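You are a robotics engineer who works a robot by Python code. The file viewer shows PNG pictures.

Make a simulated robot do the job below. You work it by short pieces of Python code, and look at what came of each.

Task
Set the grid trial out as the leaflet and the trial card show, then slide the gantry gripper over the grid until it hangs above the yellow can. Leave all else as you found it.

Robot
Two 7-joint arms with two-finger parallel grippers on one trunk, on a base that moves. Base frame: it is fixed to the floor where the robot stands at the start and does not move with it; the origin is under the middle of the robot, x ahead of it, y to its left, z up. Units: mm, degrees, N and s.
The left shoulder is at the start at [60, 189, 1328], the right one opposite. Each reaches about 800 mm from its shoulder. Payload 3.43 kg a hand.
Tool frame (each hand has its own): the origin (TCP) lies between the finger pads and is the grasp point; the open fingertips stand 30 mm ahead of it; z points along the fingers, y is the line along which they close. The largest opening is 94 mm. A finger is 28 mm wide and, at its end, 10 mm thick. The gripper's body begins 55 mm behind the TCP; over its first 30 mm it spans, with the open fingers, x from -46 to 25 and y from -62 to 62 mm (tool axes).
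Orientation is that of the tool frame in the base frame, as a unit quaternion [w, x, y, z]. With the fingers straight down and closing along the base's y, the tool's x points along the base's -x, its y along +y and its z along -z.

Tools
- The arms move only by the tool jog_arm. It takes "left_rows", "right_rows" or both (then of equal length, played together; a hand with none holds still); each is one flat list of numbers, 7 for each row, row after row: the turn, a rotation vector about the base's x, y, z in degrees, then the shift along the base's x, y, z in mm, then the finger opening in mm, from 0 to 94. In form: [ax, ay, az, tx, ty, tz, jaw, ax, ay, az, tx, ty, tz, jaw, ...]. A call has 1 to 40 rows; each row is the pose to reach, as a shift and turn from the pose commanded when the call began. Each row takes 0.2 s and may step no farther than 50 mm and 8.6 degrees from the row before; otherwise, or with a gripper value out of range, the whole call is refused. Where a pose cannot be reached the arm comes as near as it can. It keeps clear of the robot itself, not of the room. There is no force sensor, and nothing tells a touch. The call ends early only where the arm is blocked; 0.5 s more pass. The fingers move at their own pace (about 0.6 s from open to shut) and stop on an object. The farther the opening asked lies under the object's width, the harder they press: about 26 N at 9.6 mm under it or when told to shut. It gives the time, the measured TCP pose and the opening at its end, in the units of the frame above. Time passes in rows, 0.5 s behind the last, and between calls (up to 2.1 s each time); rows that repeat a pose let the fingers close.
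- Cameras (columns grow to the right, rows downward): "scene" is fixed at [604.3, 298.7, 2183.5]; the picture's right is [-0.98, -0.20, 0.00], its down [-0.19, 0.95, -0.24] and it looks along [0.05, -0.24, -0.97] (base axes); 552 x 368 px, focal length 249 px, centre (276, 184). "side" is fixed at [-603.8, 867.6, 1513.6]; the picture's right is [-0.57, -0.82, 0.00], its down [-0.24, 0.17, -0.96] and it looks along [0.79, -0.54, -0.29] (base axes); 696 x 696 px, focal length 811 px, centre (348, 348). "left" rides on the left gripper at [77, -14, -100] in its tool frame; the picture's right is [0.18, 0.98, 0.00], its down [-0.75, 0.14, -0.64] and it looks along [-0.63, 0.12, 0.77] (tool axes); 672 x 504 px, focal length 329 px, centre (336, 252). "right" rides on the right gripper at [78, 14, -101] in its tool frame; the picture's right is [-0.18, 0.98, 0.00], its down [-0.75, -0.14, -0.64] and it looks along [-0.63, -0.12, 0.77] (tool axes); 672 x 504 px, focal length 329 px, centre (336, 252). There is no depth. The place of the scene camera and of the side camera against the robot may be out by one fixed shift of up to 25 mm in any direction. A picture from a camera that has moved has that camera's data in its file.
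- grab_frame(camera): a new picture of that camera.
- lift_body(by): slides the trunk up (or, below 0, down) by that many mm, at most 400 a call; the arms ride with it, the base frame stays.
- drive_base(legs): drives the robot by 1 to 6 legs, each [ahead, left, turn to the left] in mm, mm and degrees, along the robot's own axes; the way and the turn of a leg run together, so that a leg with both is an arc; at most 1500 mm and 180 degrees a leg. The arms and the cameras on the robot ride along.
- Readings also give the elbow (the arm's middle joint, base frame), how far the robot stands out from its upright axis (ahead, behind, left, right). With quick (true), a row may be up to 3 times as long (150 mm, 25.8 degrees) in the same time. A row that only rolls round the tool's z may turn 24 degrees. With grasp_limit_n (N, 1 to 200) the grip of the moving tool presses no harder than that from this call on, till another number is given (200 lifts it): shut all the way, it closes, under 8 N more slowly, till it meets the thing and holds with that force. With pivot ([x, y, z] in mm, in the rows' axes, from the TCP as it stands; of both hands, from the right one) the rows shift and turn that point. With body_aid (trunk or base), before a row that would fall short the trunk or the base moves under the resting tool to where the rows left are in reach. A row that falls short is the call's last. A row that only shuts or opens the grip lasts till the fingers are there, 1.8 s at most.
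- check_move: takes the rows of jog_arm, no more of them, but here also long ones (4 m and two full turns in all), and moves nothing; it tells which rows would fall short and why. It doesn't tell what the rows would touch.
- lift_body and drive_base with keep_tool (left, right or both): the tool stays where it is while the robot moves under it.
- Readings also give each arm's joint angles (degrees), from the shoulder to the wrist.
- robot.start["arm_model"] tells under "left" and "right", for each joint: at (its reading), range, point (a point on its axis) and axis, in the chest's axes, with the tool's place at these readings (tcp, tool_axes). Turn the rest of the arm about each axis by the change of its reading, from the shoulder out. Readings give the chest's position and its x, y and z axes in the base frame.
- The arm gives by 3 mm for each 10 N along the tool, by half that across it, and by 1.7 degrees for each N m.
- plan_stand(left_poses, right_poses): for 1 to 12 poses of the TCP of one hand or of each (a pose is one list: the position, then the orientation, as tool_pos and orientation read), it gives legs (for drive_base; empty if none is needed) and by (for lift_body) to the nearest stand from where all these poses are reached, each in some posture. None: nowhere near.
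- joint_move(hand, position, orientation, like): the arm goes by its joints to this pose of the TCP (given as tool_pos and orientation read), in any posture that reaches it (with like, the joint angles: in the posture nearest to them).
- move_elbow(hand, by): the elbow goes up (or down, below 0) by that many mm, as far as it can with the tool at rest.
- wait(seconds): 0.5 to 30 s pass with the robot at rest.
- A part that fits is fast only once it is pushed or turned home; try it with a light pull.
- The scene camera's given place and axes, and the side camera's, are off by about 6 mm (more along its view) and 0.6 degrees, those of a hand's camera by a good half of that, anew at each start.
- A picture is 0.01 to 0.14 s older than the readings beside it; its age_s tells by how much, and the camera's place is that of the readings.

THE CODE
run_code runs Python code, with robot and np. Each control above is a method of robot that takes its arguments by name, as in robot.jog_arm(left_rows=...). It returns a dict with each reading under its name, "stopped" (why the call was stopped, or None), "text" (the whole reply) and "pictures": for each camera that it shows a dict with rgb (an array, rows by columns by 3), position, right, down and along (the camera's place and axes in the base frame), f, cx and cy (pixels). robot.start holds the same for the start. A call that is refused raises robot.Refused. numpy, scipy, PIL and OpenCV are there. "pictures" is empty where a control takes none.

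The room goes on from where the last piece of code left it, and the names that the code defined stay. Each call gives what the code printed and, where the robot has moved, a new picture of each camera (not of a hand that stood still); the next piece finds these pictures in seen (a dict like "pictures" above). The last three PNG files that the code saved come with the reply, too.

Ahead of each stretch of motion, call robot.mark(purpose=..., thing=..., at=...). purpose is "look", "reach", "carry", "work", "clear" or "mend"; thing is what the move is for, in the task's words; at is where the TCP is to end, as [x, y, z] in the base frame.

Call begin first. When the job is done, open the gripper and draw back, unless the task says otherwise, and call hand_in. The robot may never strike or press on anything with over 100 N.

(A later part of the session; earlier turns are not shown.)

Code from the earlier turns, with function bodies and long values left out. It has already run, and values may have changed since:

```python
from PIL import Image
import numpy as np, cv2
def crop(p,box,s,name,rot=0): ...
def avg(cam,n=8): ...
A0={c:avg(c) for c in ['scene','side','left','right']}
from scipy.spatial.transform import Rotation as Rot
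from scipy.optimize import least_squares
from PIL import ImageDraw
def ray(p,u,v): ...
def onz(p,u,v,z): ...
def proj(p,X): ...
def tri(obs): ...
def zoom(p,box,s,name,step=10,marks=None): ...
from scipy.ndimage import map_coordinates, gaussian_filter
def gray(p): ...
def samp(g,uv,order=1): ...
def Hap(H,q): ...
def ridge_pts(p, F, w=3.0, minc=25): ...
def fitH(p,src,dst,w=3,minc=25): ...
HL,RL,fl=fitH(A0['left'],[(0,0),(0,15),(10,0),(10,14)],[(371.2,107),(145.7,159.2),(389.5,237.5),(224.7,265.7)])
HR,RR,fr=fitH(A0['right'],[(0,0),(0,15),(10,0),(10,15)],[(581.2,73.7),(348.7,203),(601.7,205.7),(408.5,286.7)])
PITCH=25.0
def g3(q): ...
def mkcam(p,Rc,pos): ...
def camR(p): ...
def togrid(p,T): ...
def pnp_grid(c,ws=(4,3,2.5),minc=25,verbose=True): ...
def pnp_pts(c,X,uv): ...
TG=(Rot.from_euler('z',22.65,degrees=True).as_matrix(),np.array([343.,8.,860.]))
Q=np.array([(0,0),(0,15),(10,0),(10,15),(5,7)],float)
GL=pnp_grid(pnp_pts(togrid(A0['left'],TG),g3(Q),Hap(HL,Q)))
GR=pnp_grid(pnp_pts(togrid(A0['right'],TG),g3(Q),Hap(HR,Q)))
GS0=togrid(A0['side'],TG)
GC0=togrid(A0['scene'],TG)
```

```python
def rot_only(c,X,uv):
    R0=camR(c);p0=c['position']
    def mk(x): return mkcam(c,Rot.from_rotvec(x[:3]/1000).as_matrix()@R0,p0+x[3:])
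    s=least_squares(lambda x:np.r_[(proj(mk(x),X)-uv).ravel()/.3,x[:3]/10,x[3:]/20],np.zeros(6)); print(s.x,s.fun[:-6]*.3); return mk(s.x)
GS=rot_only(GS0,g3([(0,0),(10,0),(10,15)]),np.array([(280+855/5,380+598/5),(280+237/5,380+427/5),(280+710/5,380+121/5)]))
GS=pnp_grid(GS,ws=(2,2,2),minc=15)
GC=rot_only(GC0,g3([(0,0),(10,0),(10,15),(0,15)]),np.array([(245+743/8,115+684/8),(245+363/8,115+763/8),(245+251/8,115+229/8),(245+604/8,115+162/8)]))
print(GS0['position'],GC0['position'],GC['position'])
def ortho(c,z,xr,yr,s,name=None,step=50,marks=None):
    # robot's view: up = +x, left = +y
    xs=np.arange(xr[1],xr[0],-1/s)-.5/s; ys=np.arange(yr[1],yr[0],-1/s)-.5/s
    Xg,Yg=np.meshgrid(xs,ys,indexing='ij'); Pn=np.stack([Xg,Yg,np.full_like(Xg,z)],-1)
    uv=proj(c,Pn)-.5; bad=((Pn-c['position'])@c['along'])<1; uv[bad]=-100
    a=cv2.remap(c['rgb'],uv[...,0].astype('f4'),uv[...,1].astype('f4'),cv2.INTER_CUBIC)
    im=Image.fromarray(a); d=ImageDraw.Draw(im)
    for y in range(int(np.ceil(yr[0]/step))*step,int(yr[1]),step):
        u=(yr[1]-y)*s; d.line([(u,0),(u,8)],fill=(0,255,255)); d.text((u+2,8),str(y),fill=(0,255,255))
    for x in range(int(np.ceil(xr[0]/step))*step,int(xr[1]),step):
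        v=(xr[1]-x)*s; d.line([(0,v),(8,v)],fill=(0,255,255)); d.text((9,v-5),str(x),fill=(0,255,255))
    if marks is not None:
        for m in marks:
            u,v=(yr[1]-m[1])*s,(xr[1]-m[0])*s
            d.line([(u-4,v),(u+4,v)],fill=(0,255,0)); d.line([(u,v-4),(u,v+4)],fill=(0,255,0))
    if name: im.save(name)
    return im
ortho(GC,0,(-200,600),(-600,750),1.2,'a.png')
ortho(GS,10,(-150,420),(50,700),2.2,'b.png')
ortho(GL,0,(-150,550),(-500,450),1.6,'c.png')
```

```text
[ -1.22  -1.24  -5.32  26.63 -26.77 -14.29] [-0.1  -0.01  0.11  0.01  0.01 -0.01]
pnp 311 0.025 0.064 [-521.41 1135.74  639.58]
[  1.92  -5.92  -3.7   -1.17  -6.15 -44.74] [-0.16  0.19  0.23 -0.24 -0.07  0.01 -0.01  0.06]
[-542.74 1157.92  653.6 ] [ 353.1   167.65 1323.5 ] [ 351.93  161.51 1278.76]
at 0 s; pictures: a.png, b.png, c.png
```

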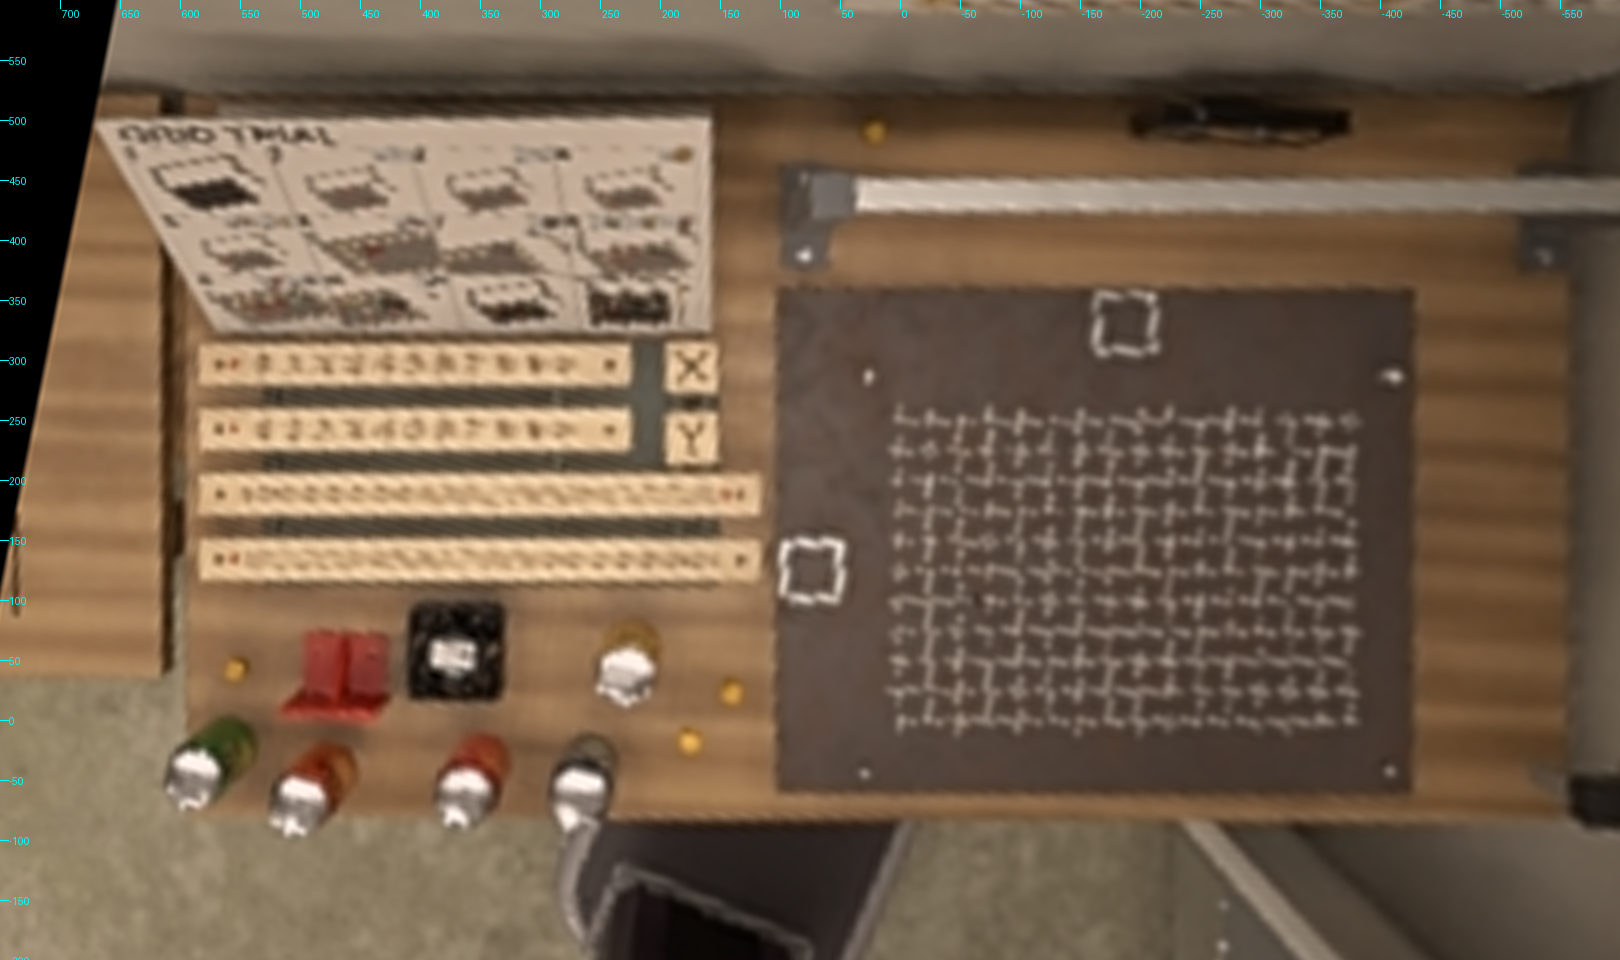

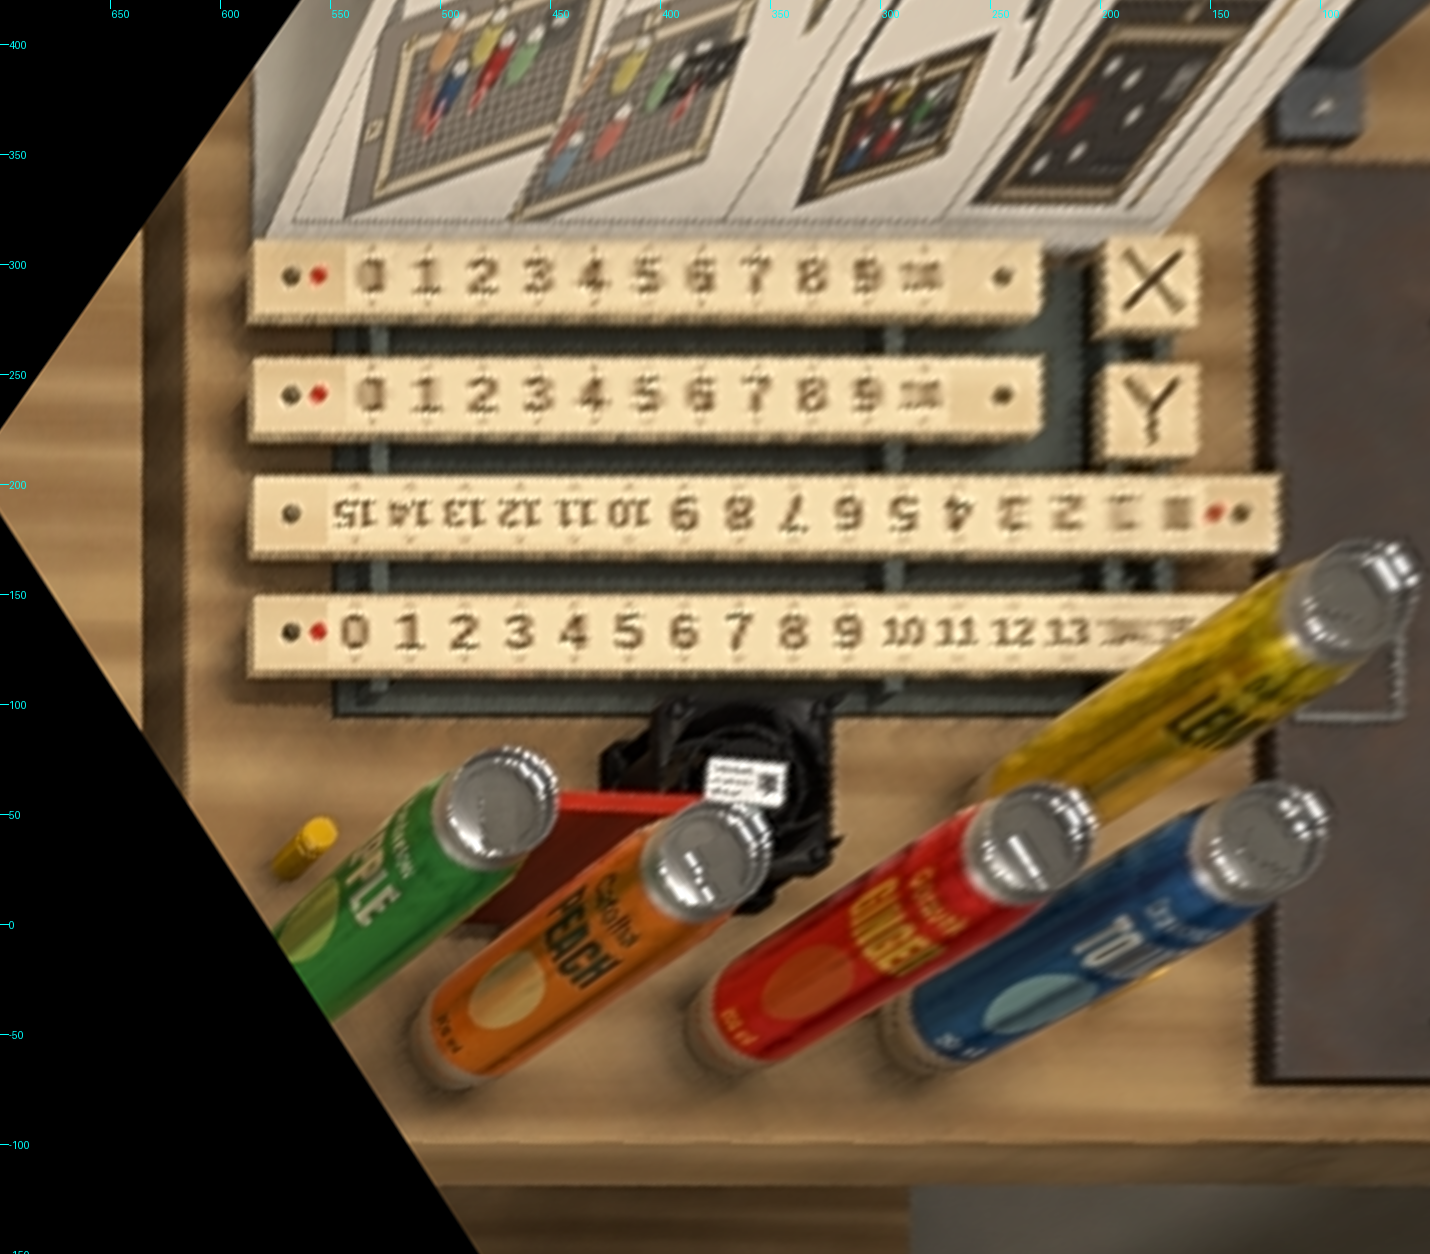

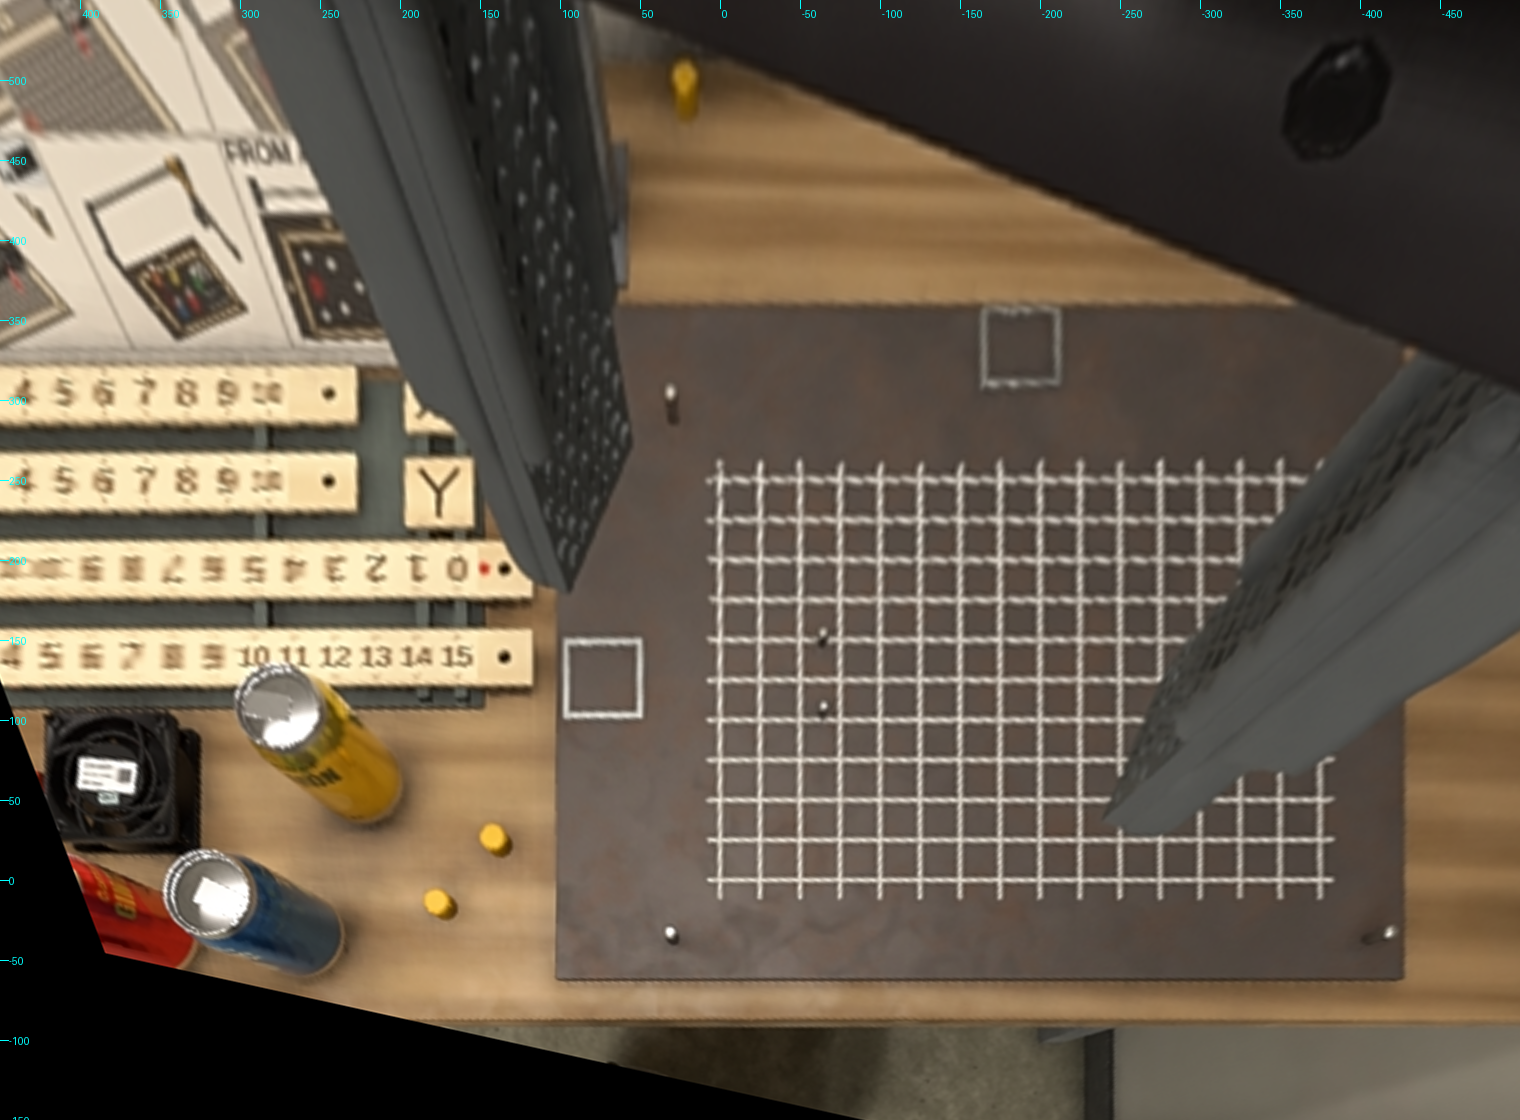

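```python
k=25.4/25; PITCH=25.4
for c in (GL,GR,GS,GC): c['position']=c['position']*k
def blob(p,u,v,r=3,sign=1,ch=None,it=3):
    g=gray(p) if ch is None else ch
    g=g*sign
    for _ in range(it):
        s=np.linspace(-r,r,int(8*r)+1); U,V=np.meshgrid(u+s,v+s); m=(U-u)**2+(V-v)**2<=r*r
        val=samp(g,np.stack([U,V],-1),1); ring=m&((U-u)**2+(V-v)**2>(.8*r)**2)
        bg=np.median(val[ring]); w=np.clip(val-bg-.3*(val[m].max()-bg),0,None)*m
        u,v=(w*U).sum()/w.sum(),(w*V).sum()/w.sum()
    return u,v
def T(*obs,r=2.5,sign=1):
    return tri([(p,*blob(p,u,v,r,sign)) for p,u,v in obs])
print('pin FL',T((GL,389,78.7),(GR,612,34),(GS,463.8,501.3)))
print('pin BL',T((GL,407.5,255),(GR,629.5,218.3),(GS,302.2,456)))
print('pin FR',T((GL,108.7,145.3),(GR,322.7,200.3)))
print('pin BR',T((GR,405.2,306.5),(GS,414.2,389.5)))
print('pin T1',T((GL,343,179.5),(GR,551,160),(GS,415,465.3),r=1.8))
print('pin T2',T((GL,348,202.5),(GR,556,182),(GS,393.3,459.5),r=1.8))
print('base FL',onz(GS,463.5,511.5,0),'BL',onz(GS,302.2,465.5,0),onz(GR,602,33,0),onz(GR,622.5,213.5,0),onz(GR,322.5,195.5,0),onz(GL,114.5,141,0))
print('hole L2 R',T((GL,400+242/4,801/4),(GS,1097/3.5,440+202/3.5),r=3,sign=-1))
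print('hole S1 R',T((GL,400+482/4,857/4),(GS,864/3.5,440+264/3.5),r=3.5,sign=-1))
print('hole S2 R',T((GL,400+465/4,948/4),(GS,775/3.5,440+233/3.5),r=3.5,sign=-1))
print('can Y top',tri([(GL,400+613/4,548/4),(GS,1222/3.5,440+181/3.5),(GC,170+687/4,40+826/4)]))
print('can B top',tri([(GL,400+825/4,183/4),(GS,1383/3.5,440+275/3.5),(GC,170+772/4,40+840/4)]))
print('can R top',tri([(GS,1255/3.5,440+373/3.5),(GC,170+797/4,40+920/4)]))
print('can O top',tri([(GS,1070/3.5,440+553/3.5),(GC,170+838/4,40+1042/4)]))
print('can G top',tri([(GS,860/3.5,440+660/3.5),(GC,170+841/4,40+1127/4)]))
print('cap1',tri([(GS,733/3.5,440+805/3.5),(GC,170+757/4,40+1110/4)]))
print('cap back',tri([(GL,400+39/4,1262/4),(GR,290+1352/4,1134/4),(GC,170+301/4,40+733/4)]))
print('post L top',tri([(GS,200+76/3.3,230+240/3.3),(GC,170+345/4,40+752/4)]))
print('carriage top',tri([(GS,200+611/3.3,230+67/3.3),(GC,170+253/4,40+228/4)]))
print('black handle top',tri([(GS,200+1290/3.3,230+80/3.3),(GC,170+688/4,40+131/4)]))
print('red handle top',tri([(GS,200+1198/3.3,230+64/3.3),(GC,170+636/4,40+139/4)]))
print('leaflet TR',tri([(GS,684/4,325+39/4),(GC,170+311/4,40+845/4)]))
print('leaflet BL',tri([(GS,160/4,325+1120/4),(GC,170+526/4,40+1172/4)]))
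print('drive',onz(GS,200+285/3.3,230+597/3.3,-3),onz(GS,200+420/3.3,230+540/3.3,-3),onz(GS,200+272/3.3,230+591/3.3,-3))
```

```text
pin FL (array([-37.86,  29.74,  20.1 ]), [[-0.0, -0.1], [-0.0, -0.1], [-0.1, -0.0]])
pin BL (array([291.18,  29.78,  20.33]), [[0.1, -0.1], [-0.1, 0.1], [0.0, -0.0]])
pin FR (array([ -38.15, -410.08,   19.69]), [[-0.0, 0.2], [-0.0, -0.2]])
pin BR (array([ 290.32, -409.44,   20.23]), [[0.1, 0.3], [0.2, 0.2]])
pin T1 (array([103.95, -64.57,  12.26]), [[0.1, -0.2], [-0.1, 0.2], [0.0, -0.0]])
pin T2 (array([149.53, -64.59,  12.47]), [[-0.1, -0.0], [0.1, -0.0], [-0.0, 0.0]])
base FL [-37.07  26.89   0.  ] BL [293.06  27.83   0.  ] [-37.43  29.48   0.  ] [294.09  30.29   0.  ] [ -37.09 -411.95    0.  ] [ -37.91 -411.4     0.  ]
hole L2 R (array([192.08, 134.39,   7.8 ]), [[0.0, 0.0], [0.0, 0.0]])
hole S1 R (array([246.9 , 244.52,   7.68]), [[-0.0, -0.0], [-0.0, -0.0]])
hole S2 R (array([302.09, 244.46,   7.48]), [[0.0, 0.0], [0.0, 0.0]])
can Y top (array([ 61.51, 226.24,  92.7 ]), [[-0.0, 1.1], [0.2, 0.6], [0.2, -0.0]])
can B top (array([-34.98, 261.42,  92.57]), [[-2.3, 2.8], [-1.3, 0.7], [0.9, -0.1]])
can R top (array([-33.59, 352.08,  93.89]), [[0.1, -0.0], [-0.0, 0.0]])
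can O top (array([-42.26, 484.64,  94.03]), [[-0.5, 0.1], [0.1, -0.1]])
can G top (array([-20.25, 567.73,  93.95]), [[-0.6, 0.1], [0.1, -0.1]])
cap1 (array([ 44.28, 560.51,   7.05]), [[-0.2, 0.0], [0.0, -0.0]])
cap back (array([497.07,  21.51,   8.17]), [[0.3, -0.5], [-0.3, 0.7], [0.1, 0.0]])
post L top (array([425.4 ,  80.91, 306.62]), [[-0.2, 0.0], [0.1, -0.1]])
carriage top (array([ 425.03, -502.18,  317.7 ]), [[0.9, -0.3], [-0.3, 0.4]])
black handle top (array([ -62.14, -498.64,  357.55]), [[0.8, -0.5], [-0.3, 0.3]])
red handle top (array([  -3.22, -497.78,  361.62]), [[0.5, -0.3], [-0.2, 0.2]])
leaflet TR (array([478.86, 161.25, 257.53]), [[-0.2, -0.0], [0.1, -0.1]])
leaflet BL (array([327.74, 577.16,  -0.03]), [[3.2, 0.1], [-0.4, 0.9]])
drive [ 492.27 -188.35   -3.  ] [ 479.09 -330.67   -3.  ] [ 506.35 -192.51   -3.  ]
at 0 s; pictures: none, as the robot has not moved
```

```python
def rect(c,O,U,V,w,h,s,name=None):
    a=(np.arange(int(w*s))+.5)/s; b=(np.arange(int(h*s))+.5)/s
    Pn=np.array(O)+a[None,:,None]*np.array(U)+b[:,None,None]*np.array(V)
    uv=proj(c,Pn)-.5
    im=Image.fromarray(cv2.remap(c['rgb'],uv[...,0].astype('f4'),uv[...,1].astype('f4'),cv2.INTER_LANCZOS4))
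    if name: im.save(name)
    return im
Vl=np.array([323-478.9,0,-3-257.5]);Vl/=np.linalg.norm(Vl)
rect(GS,[478.9,585,257.5],[0,-1,0],Vl,430,305,4,'a.png')
rect(GL,[478.9,585,257.5],[0,-1,0],Vl,430,305,4,'b.png')
rect(GS,[527,250,720],[0,-1,0],[0,0,-1],700,450,2.5,'c.png')
```

```text
at 0 s; pictures: a.png, b.png, c.png
```

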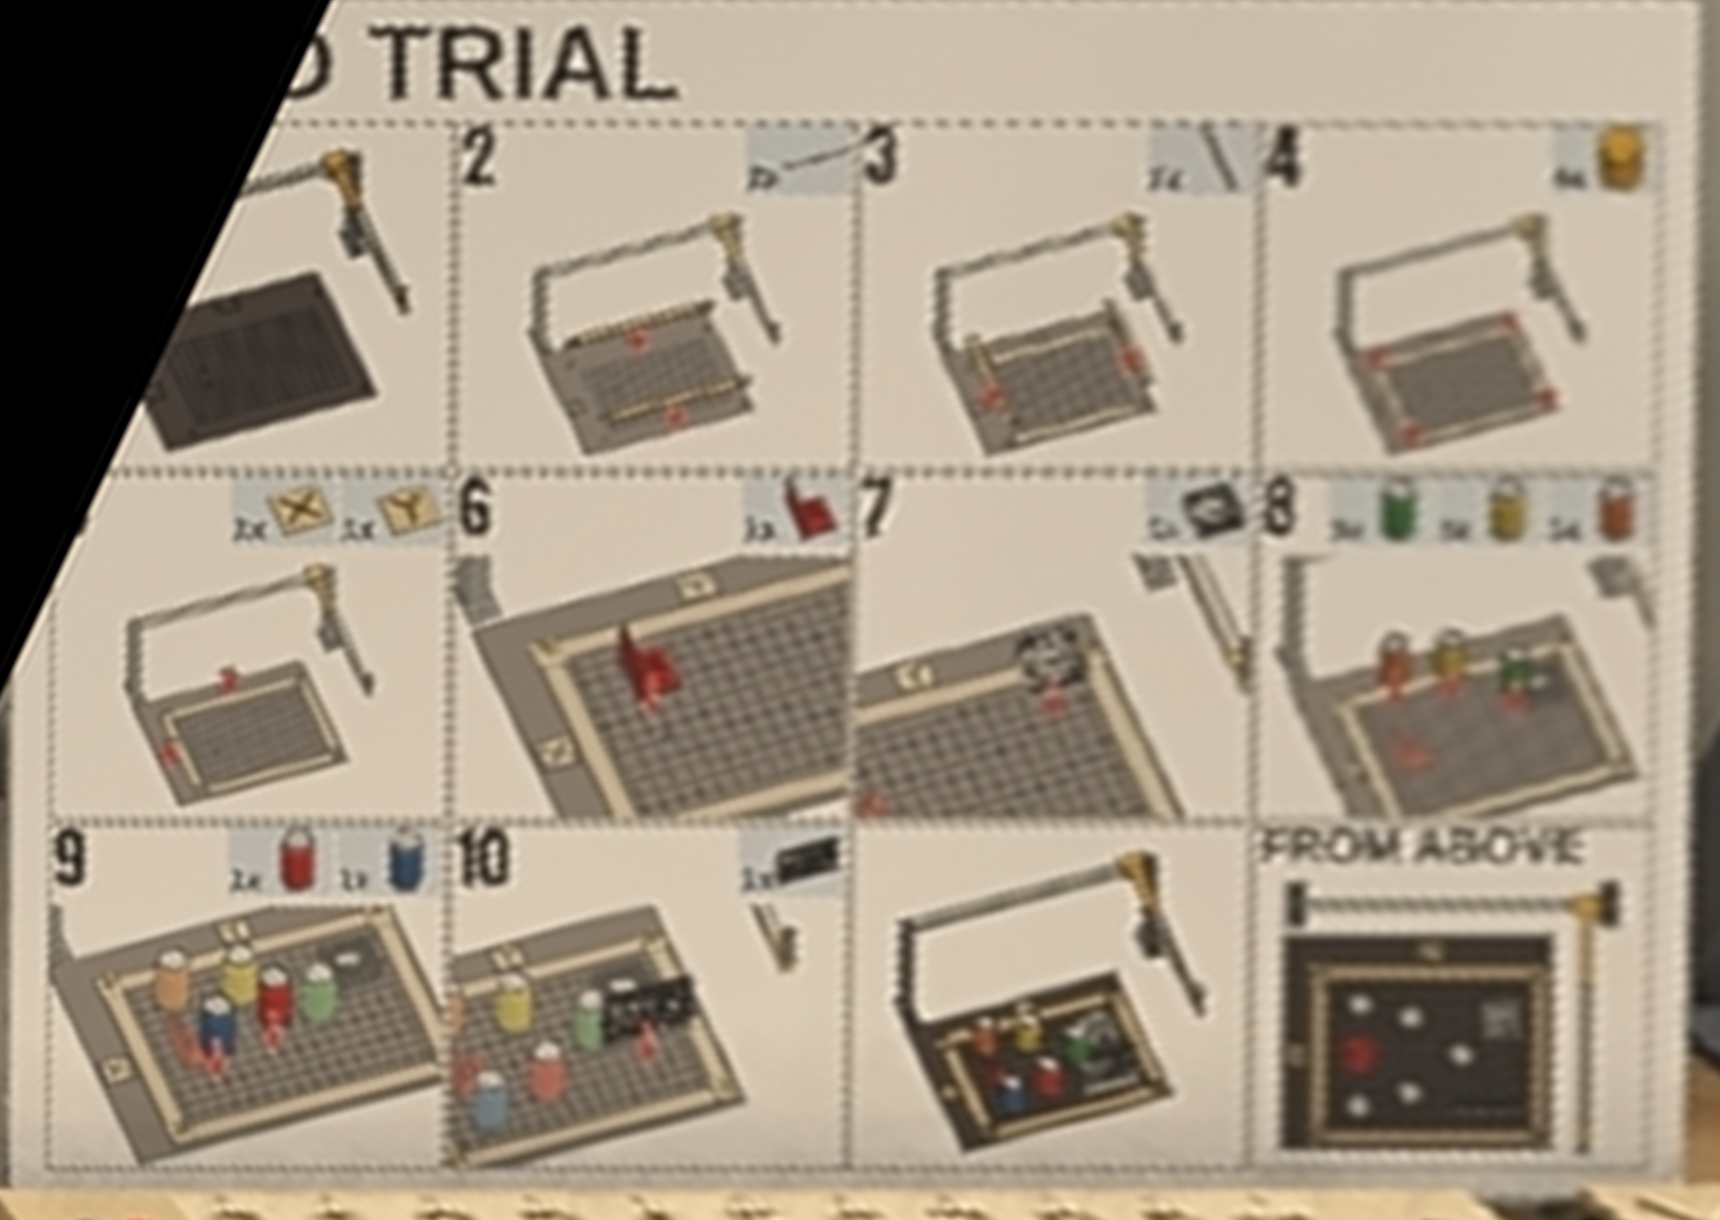

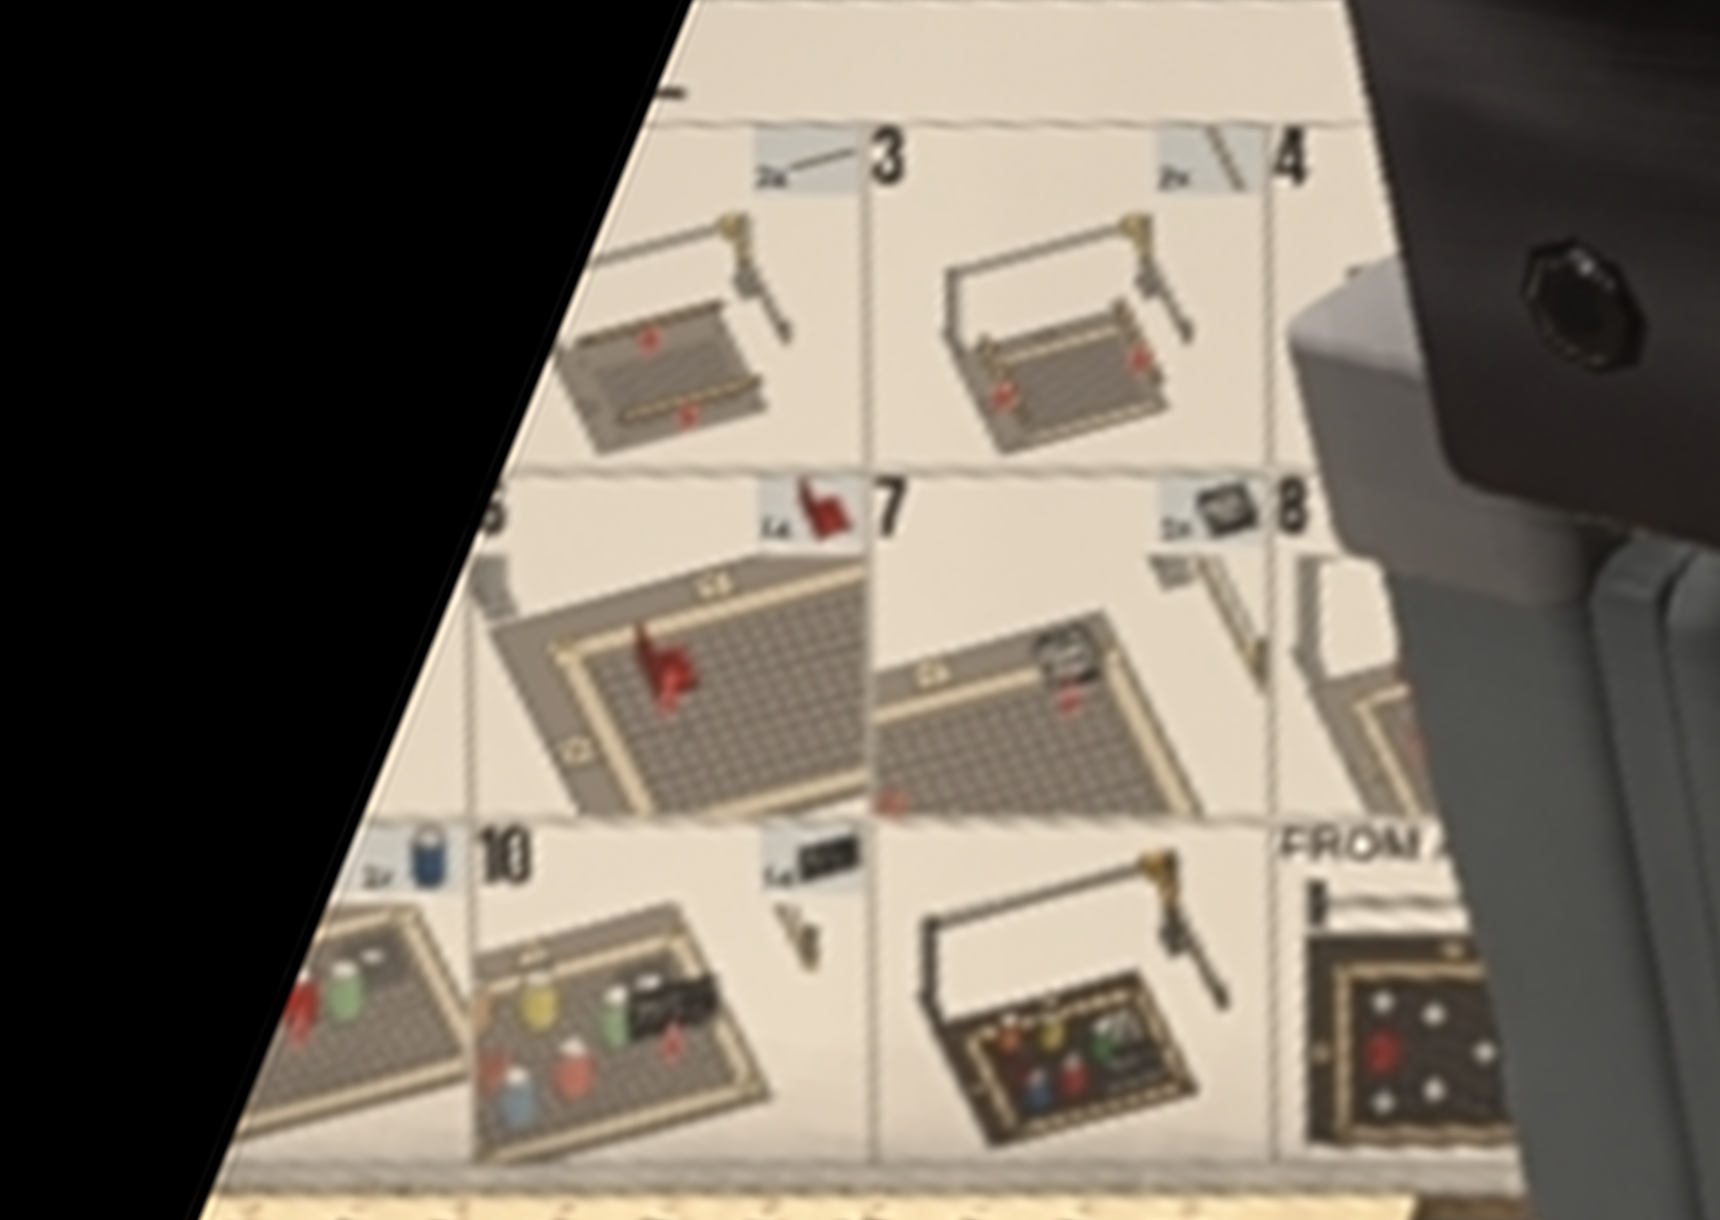

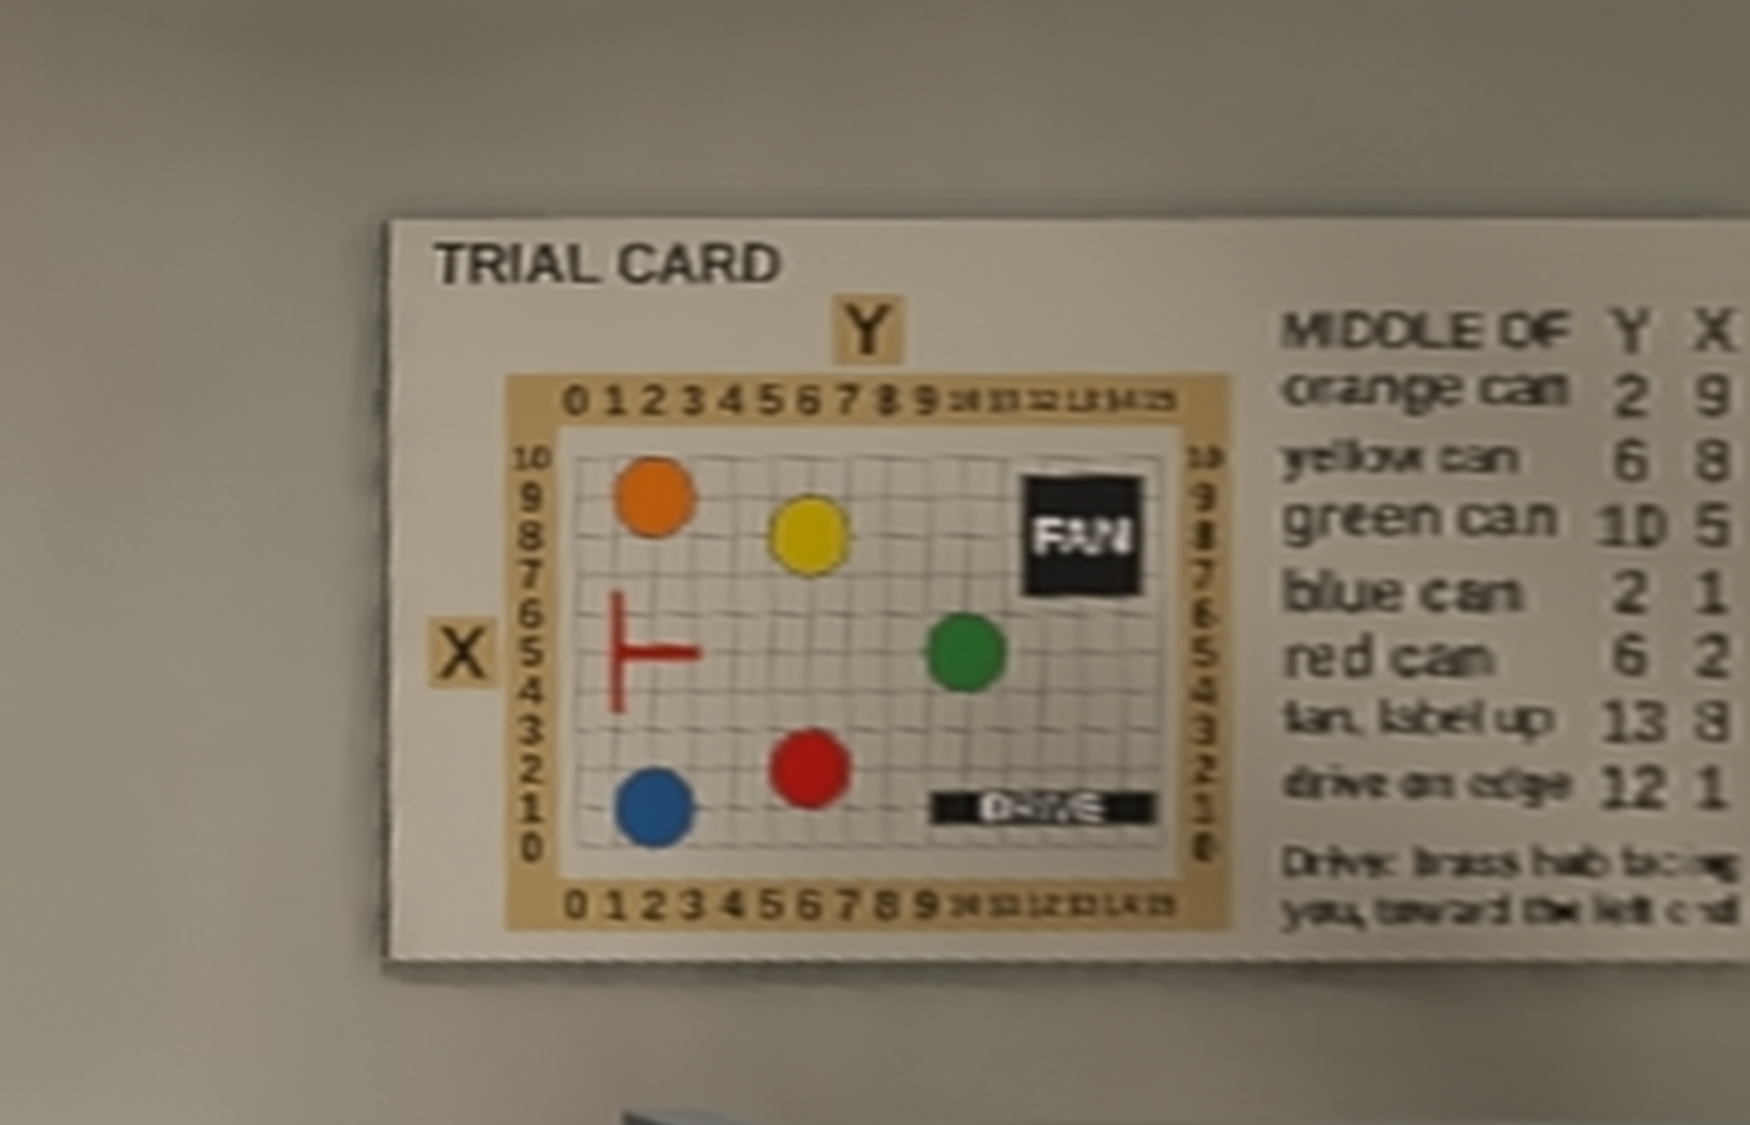

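```python
zoom(A0['scene'],(320,20,552,368),4.2,'a.png',20)
zoom(A0['side'],(400,0,696,696),2.2,'b.png',40)
zoom(A0['right'],(0,0,672,330),2.2,'c.png',40)
for s in ('left','right'):
    m=robot.start['arm_model'][s];pt=np.array(m['point']+[m['tcp']]);print(np.linalg.norm(np.diff(pt,axis=0),axis=1))
print(robot.start['text'])
```

```text
[100.   158.76 162.45  93.31 183.86  70.   135.  ]
[100.   158.72 162.56  93.18 184.    70.   135.  ]
clock: 0.0
left_tool_pos: [282.6, -53.3, 1273.0]
left_orientation: [0.0, -0.001, 1.0, 0.0]
left_width: 93.8
left_joint angles: [-47.5, 11.5, 1.3, 118.5, 0.0, 48.7, 47.4]
left_elbow: [126.6, 114.4, 1631.4]
right_tool_pos: [259.3, -321.5, 1267.3]
right_orientation: [0.001, 0.0, 1.0, 0.0]
right_width: 93.6
right_joint angles: [33.5, -8.1, 12.3, 130.9, 0.0, 44.9, -33.5]
right_elbow: [80.9, -203.3, 1642.5]
trunk travel left (down, up): [-900.0, 90.0]
robot x, y, heading: [2.7, -3.5, 0.1]
stands out: [335.0, 230.0, 280.0, 384.0]
chest position: [1.4, -1.4, 1327.3]
chest axes: [[1.0, 0.0, -0.0004], [0.0, 1.0, 0.0009], [0.0004, -0.0009, 1.0]]
at 0 s; pictures: a.png, b.png, c.png
```

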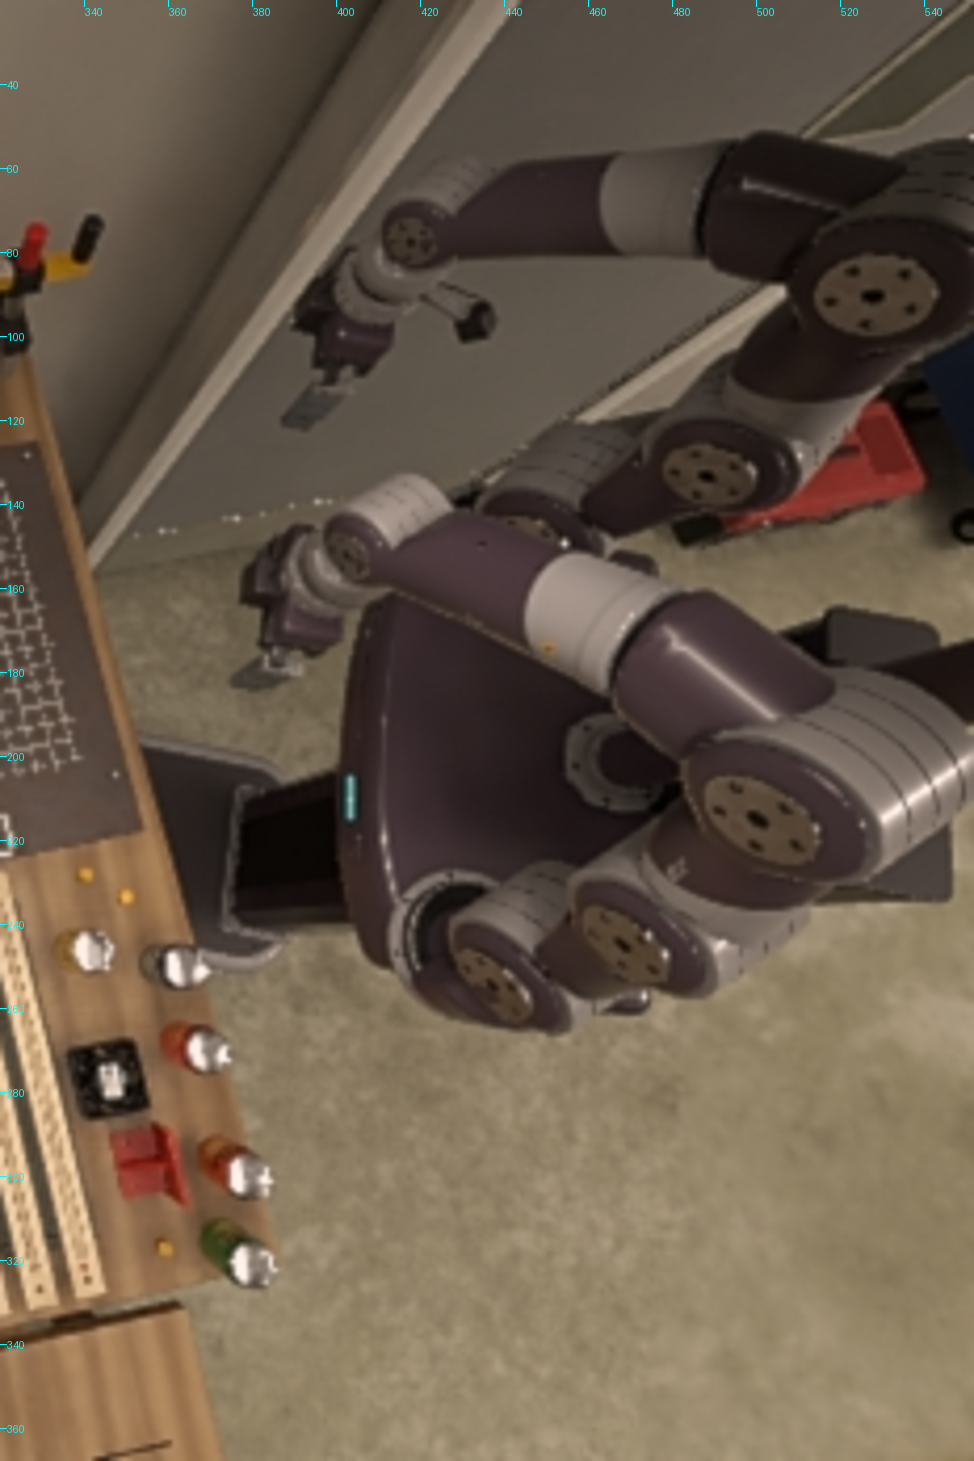

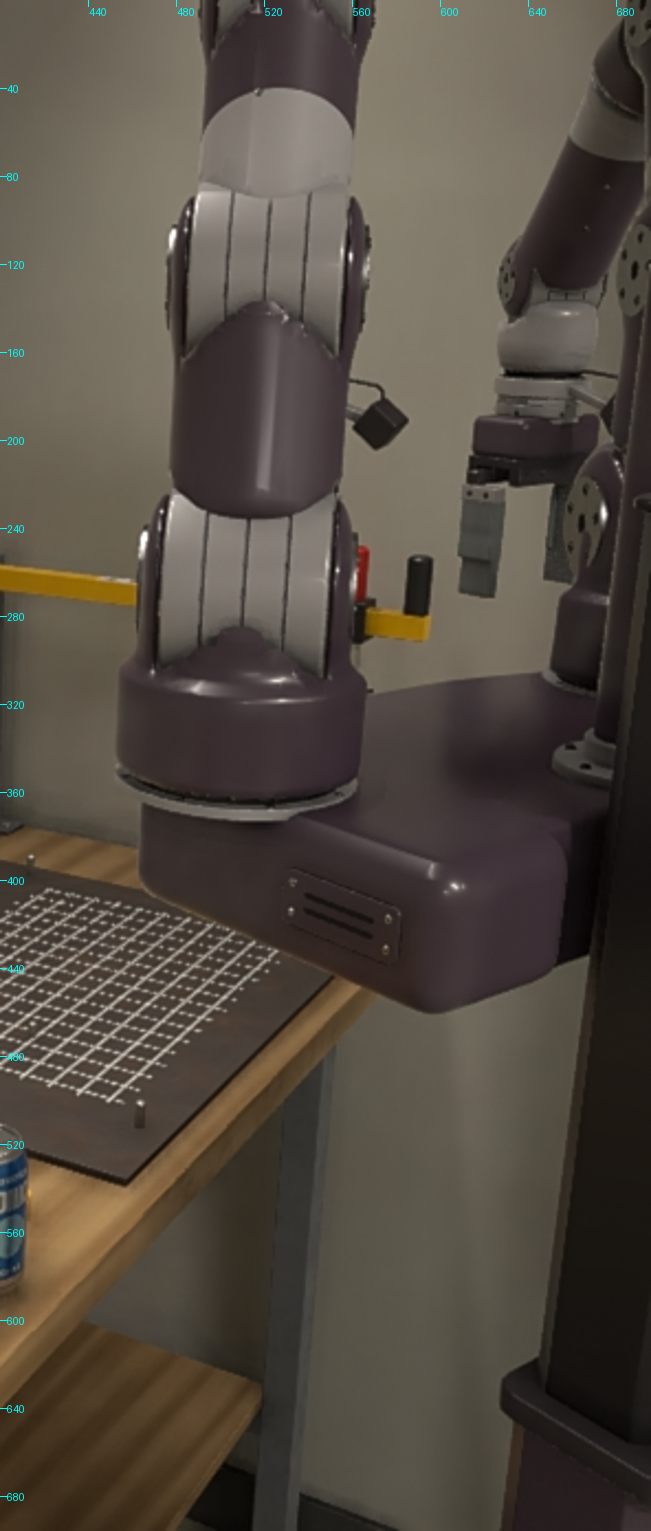

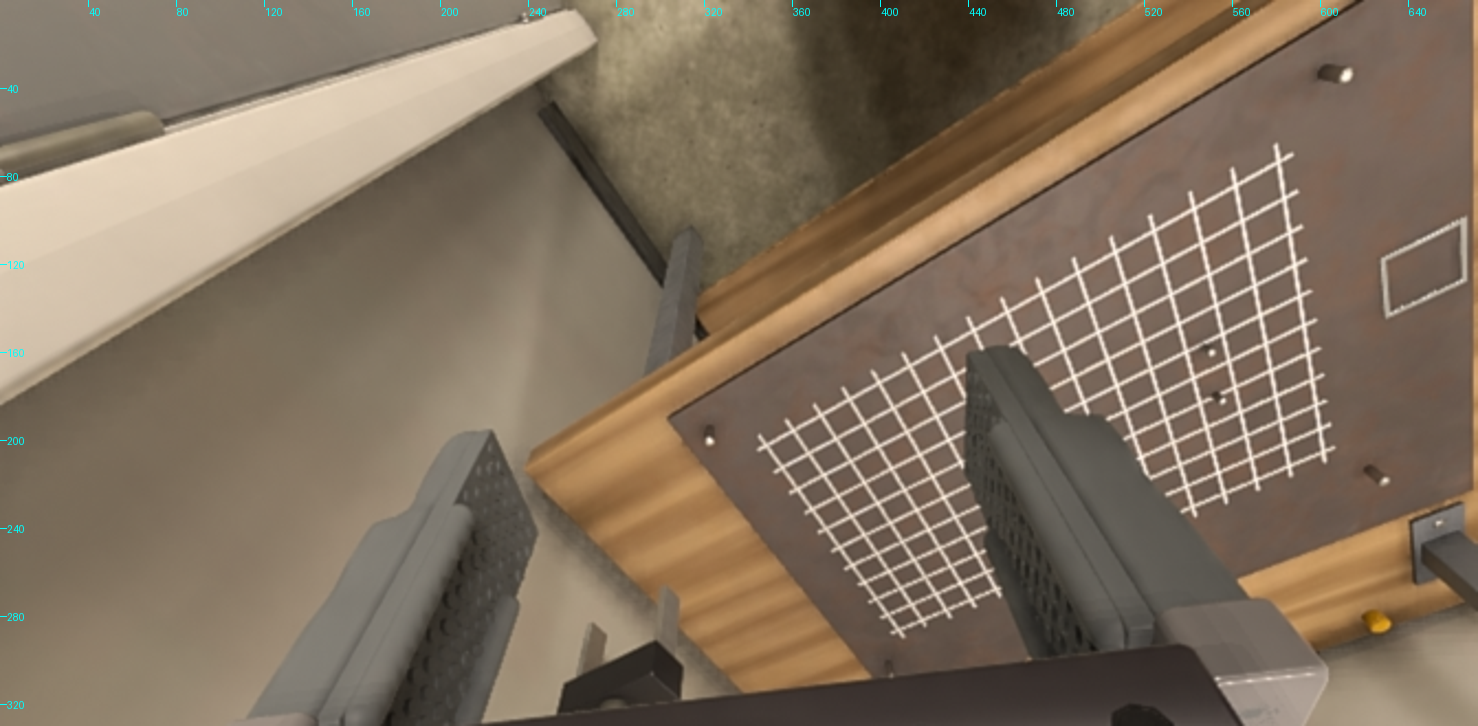

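```python
TG=(Rot.from_euler('z',22.65,degrees=True).as_matrix(),np.array([343.,9.,855.]))
def g2b(p): return TG[0]@np.asarray(p,float)+TG[1]
def b2g(p): return TG[0].T@(np.asarray(p,float)-TG[1])
for z in (100,200,300):
    print(z,[g2b(onz(GC,u,v,z-855))[:2] for u,v in [(353,195.5),(383,202),(387,206),(386,245),(382,250),(370,250)]])
print('shelf corner',tri([(GR,696/2.2,295/2.2),(GS,400+262/2.2,1385/2.2)]))
print('leg foot',onz(GR,692/2.2,230/2.2,-855),'frame',onz(GR,597/2.2,40/2.2,-855),onz(GR,580/2.2,8/2.2,-855),'skirt',onz(GR,555/2.2,103/2.2,-855),'table corner',onz(GR,527/2.2,455/2.2,-3))
print('door',onz(GC,350,147,-855),onz(GC,397,139,-855),'red thing',onz(GC,482,148,-855),onz(GC,540,135,-755))
print('chest front',g2b(onz(GC,402,210,1227-855)),g2b(onz(GC,409,248,1227-855)))
def xplane(c,u,v,y):
    d=TG[0]@ray(c,u,v);o=g2b(c['position']);return o+d*(y-o[1])/d[1]
print('chest side',[xplane(GS,400+u/2.2,v/2.2,245) for u,v in [(143,805),(143,880),(430,1012),(440,885)]])
print('robot in grid',b2g([2.7,-3.5,0]))
AM=robot.start['arm_model']
def FK(s,q,pts=False):
    m=AM[s];R=np.eye(3);t=np.zeros(3);P=[]
    for i in range(7):
        a=np.array(m['axis'][i]);p=np.array(m['point'][i]);P.append(R@p+t)
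        Ri=Rot.from_rotvec(a/np.linalg.norm(a)*np.radians(q[i]-m['at'][i])).as_matrix()
        t=R@(p-Ri@p)+t;R=R@Ri
    o=(R@np.array(m['tcp'])+t,R@np.array(m['tool_axes']).T)
    return (*o,np.array(P)) if pts else o
print(FK('left',[0,0,0,0,0,0,0],True))
print(FK('left',[0,90,0,35,0,55,0],True))
```

```text
100 [array([  68.59, -227.81]), array([-182.62, -221.75]), array([-218.26, -194.65]), array([-239.29,  121.35]), array([-211.77,  166.24]), array([-118.43,  184.97])]
200 [array([  94.94, -202.21]), array([-144.04, -196.44]), array([-177.95, -170.66]), array([-197.96,  129.95]), array([-171.78,  172.66]), array([-82.98, 190.48])]
300 [array([ 121.28, -176.61]), array([-105.47, -171.13]), array([-137.64, -146.67]), array([-156.62,  138.56]), array([-131.78,  179.08]), array([-47.53, 195.99])]
shelf corner (array([  27.35, -498.63, -576.25]), [[0.8, 1.0], [1.6, 0.7]])
leg foot [  -0.83 -506.22 -855.  ] frame [-307.15 -469.04 -855.  ] [-351.52 -465.02 -855.  ] skirt [-279.79 -579.92 -855.  ] table corner [ -98.52 -552.95   -3.  ]
door [-474.06 -572.14 -855.  ] [-922.62 -562.56 -855.  ] red thing [-1658.36  -322.57  -855.  ] [-2114.66  -314.47  -755.  ]
chest front [ 179.99   79.83 1227.  ] [ 144.74  212.6  1227.  ]
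chest side [array([  72.21,  245.  , 1212.15]), array([  69.49,  245.  , 1170.6 ]), array([-121.34,  245.  , 1165.77]), array([-119.97,  245.  , 1226.64])]
robot in grid [-318.87  119.51 -855.  ]
(array([ 59.11, 190.65, 793.25]), array([[ 1., -0., -0.],
       [ 0.,  1.,  0.],
       [ 0., -0.,  1.]]), array([[ 59.5 , 189.9 , -99.7 ],
       [ 59.41, 189.95,   0.3 ],
       [ 59.34, 190.06, 159.06],
       [ 93.93, 190.21, 317.78],
       [ 59.2 , 190.26, 404.39],
       [ 59.09, 190.47, 588.25],
       [ 59.09, 190.57, 658.25]]))
(array([ 618.42,  189.59, -365.82]), array([[-1.,  0.,  0.],
       [ 0.,  1., -0.],
       [-0., -0., -1.]]), array([[  59.5 ,  189.9 ,  -99.7 ],
       [  59.41,  189.95,    0.3 ],
       [ 218.17,  189.91,    0.37],
       [ 376.89,  189.88,  -34.22],
       [ 467.76,  189.83,  -55.45],
       [ 618.43,  189.77, -160.82],
       [ 618.44,  189.74, -230.82]]))
at 0 s; pictures: none, as the robot has not moved
```

```python
S=robot.start
def qR(q): return Rot.from_quat([q[1],q[2],q[3],q[0]]).as_matrix()
def Rq(R): x=Rot.from_matrix(R).as_quat(); return [x[3],x[0],x[1],x[2]]
RD=np.diag([-1.,1,-1])
def Rz(a): return Rot.from_euler('z',a,degrees=True).as_matrix()
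def Ry(a): return Rot.from_euler('y',a,degrees=True).as_matrix()
def Rx(a): return Rot.from_euler('x',a,degrees=True).as_matrix()
def row(s,p,R,jaw=50):
    p0=np.array(S[s+'_tool_pos']);R0=qR(S[s+'_orientation'])
    return [*np.degrees(Rot.from_matrix(R@R0.T).as_rotvec()),*(np.array(p)-p0),jaw]
import time
t=time.time()
r=robot.check_move(left_rows=row('left',[400,189,1000],RD)+row('left',[200,189,885],Rz(90)@RD)+row('left',[150,189,885],Rz(90)@RD));print(r,time.time()-t)
r=robot.check_move(left_rows=row('left',[400,189,1000],RD)+row('left',[620,189,885],Rz(90)@RD));print(r,time.time()-t)
```

```text
{'stopped': None, 'text': "left hand would fall short: row 3 (row 3: the arm would meet the robot's body; short by 8.0 mm and 0.0 degrees; the last pose is in reach with the trunk moved by 50.0 mm; with body_aid the robot looks for a place from which the rows are in reach)", 'left hand would fall short': "row 3 (row 3: the arm would meet the robot's body; short by 8.0 mm and 0.0 degrees; the last pose is in reach with the trunk moved by 50.0 mm; with body_aid the robot looks for a place from which the rows are in reach)", 'pictures': {}} 0.33831787109375
{'stopped': None, 'text': 'left hand would fall short: row 2 (row 2: joint 6 at its end (1 is at the shoulder); short by 13.0 mm and 4.0 degrees; the last pose is in reach with the trunk moved by -50.0 mm; with body_aid the robot looks for a place from which the rows are in reach)', 'left hand would fall short': 'row 2 (row 2: joint 6 at its end (1 is at the shoulder); short by 13.0 mm and 4.0 degrees; the last pose is in reach with the trunk moved by -50.0 mm; with body_aid the robot looks for a place from which the rows are in reach)', 'pictures': {}} 0.5138964653015137
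at 0 s; pictures: scene, side
```

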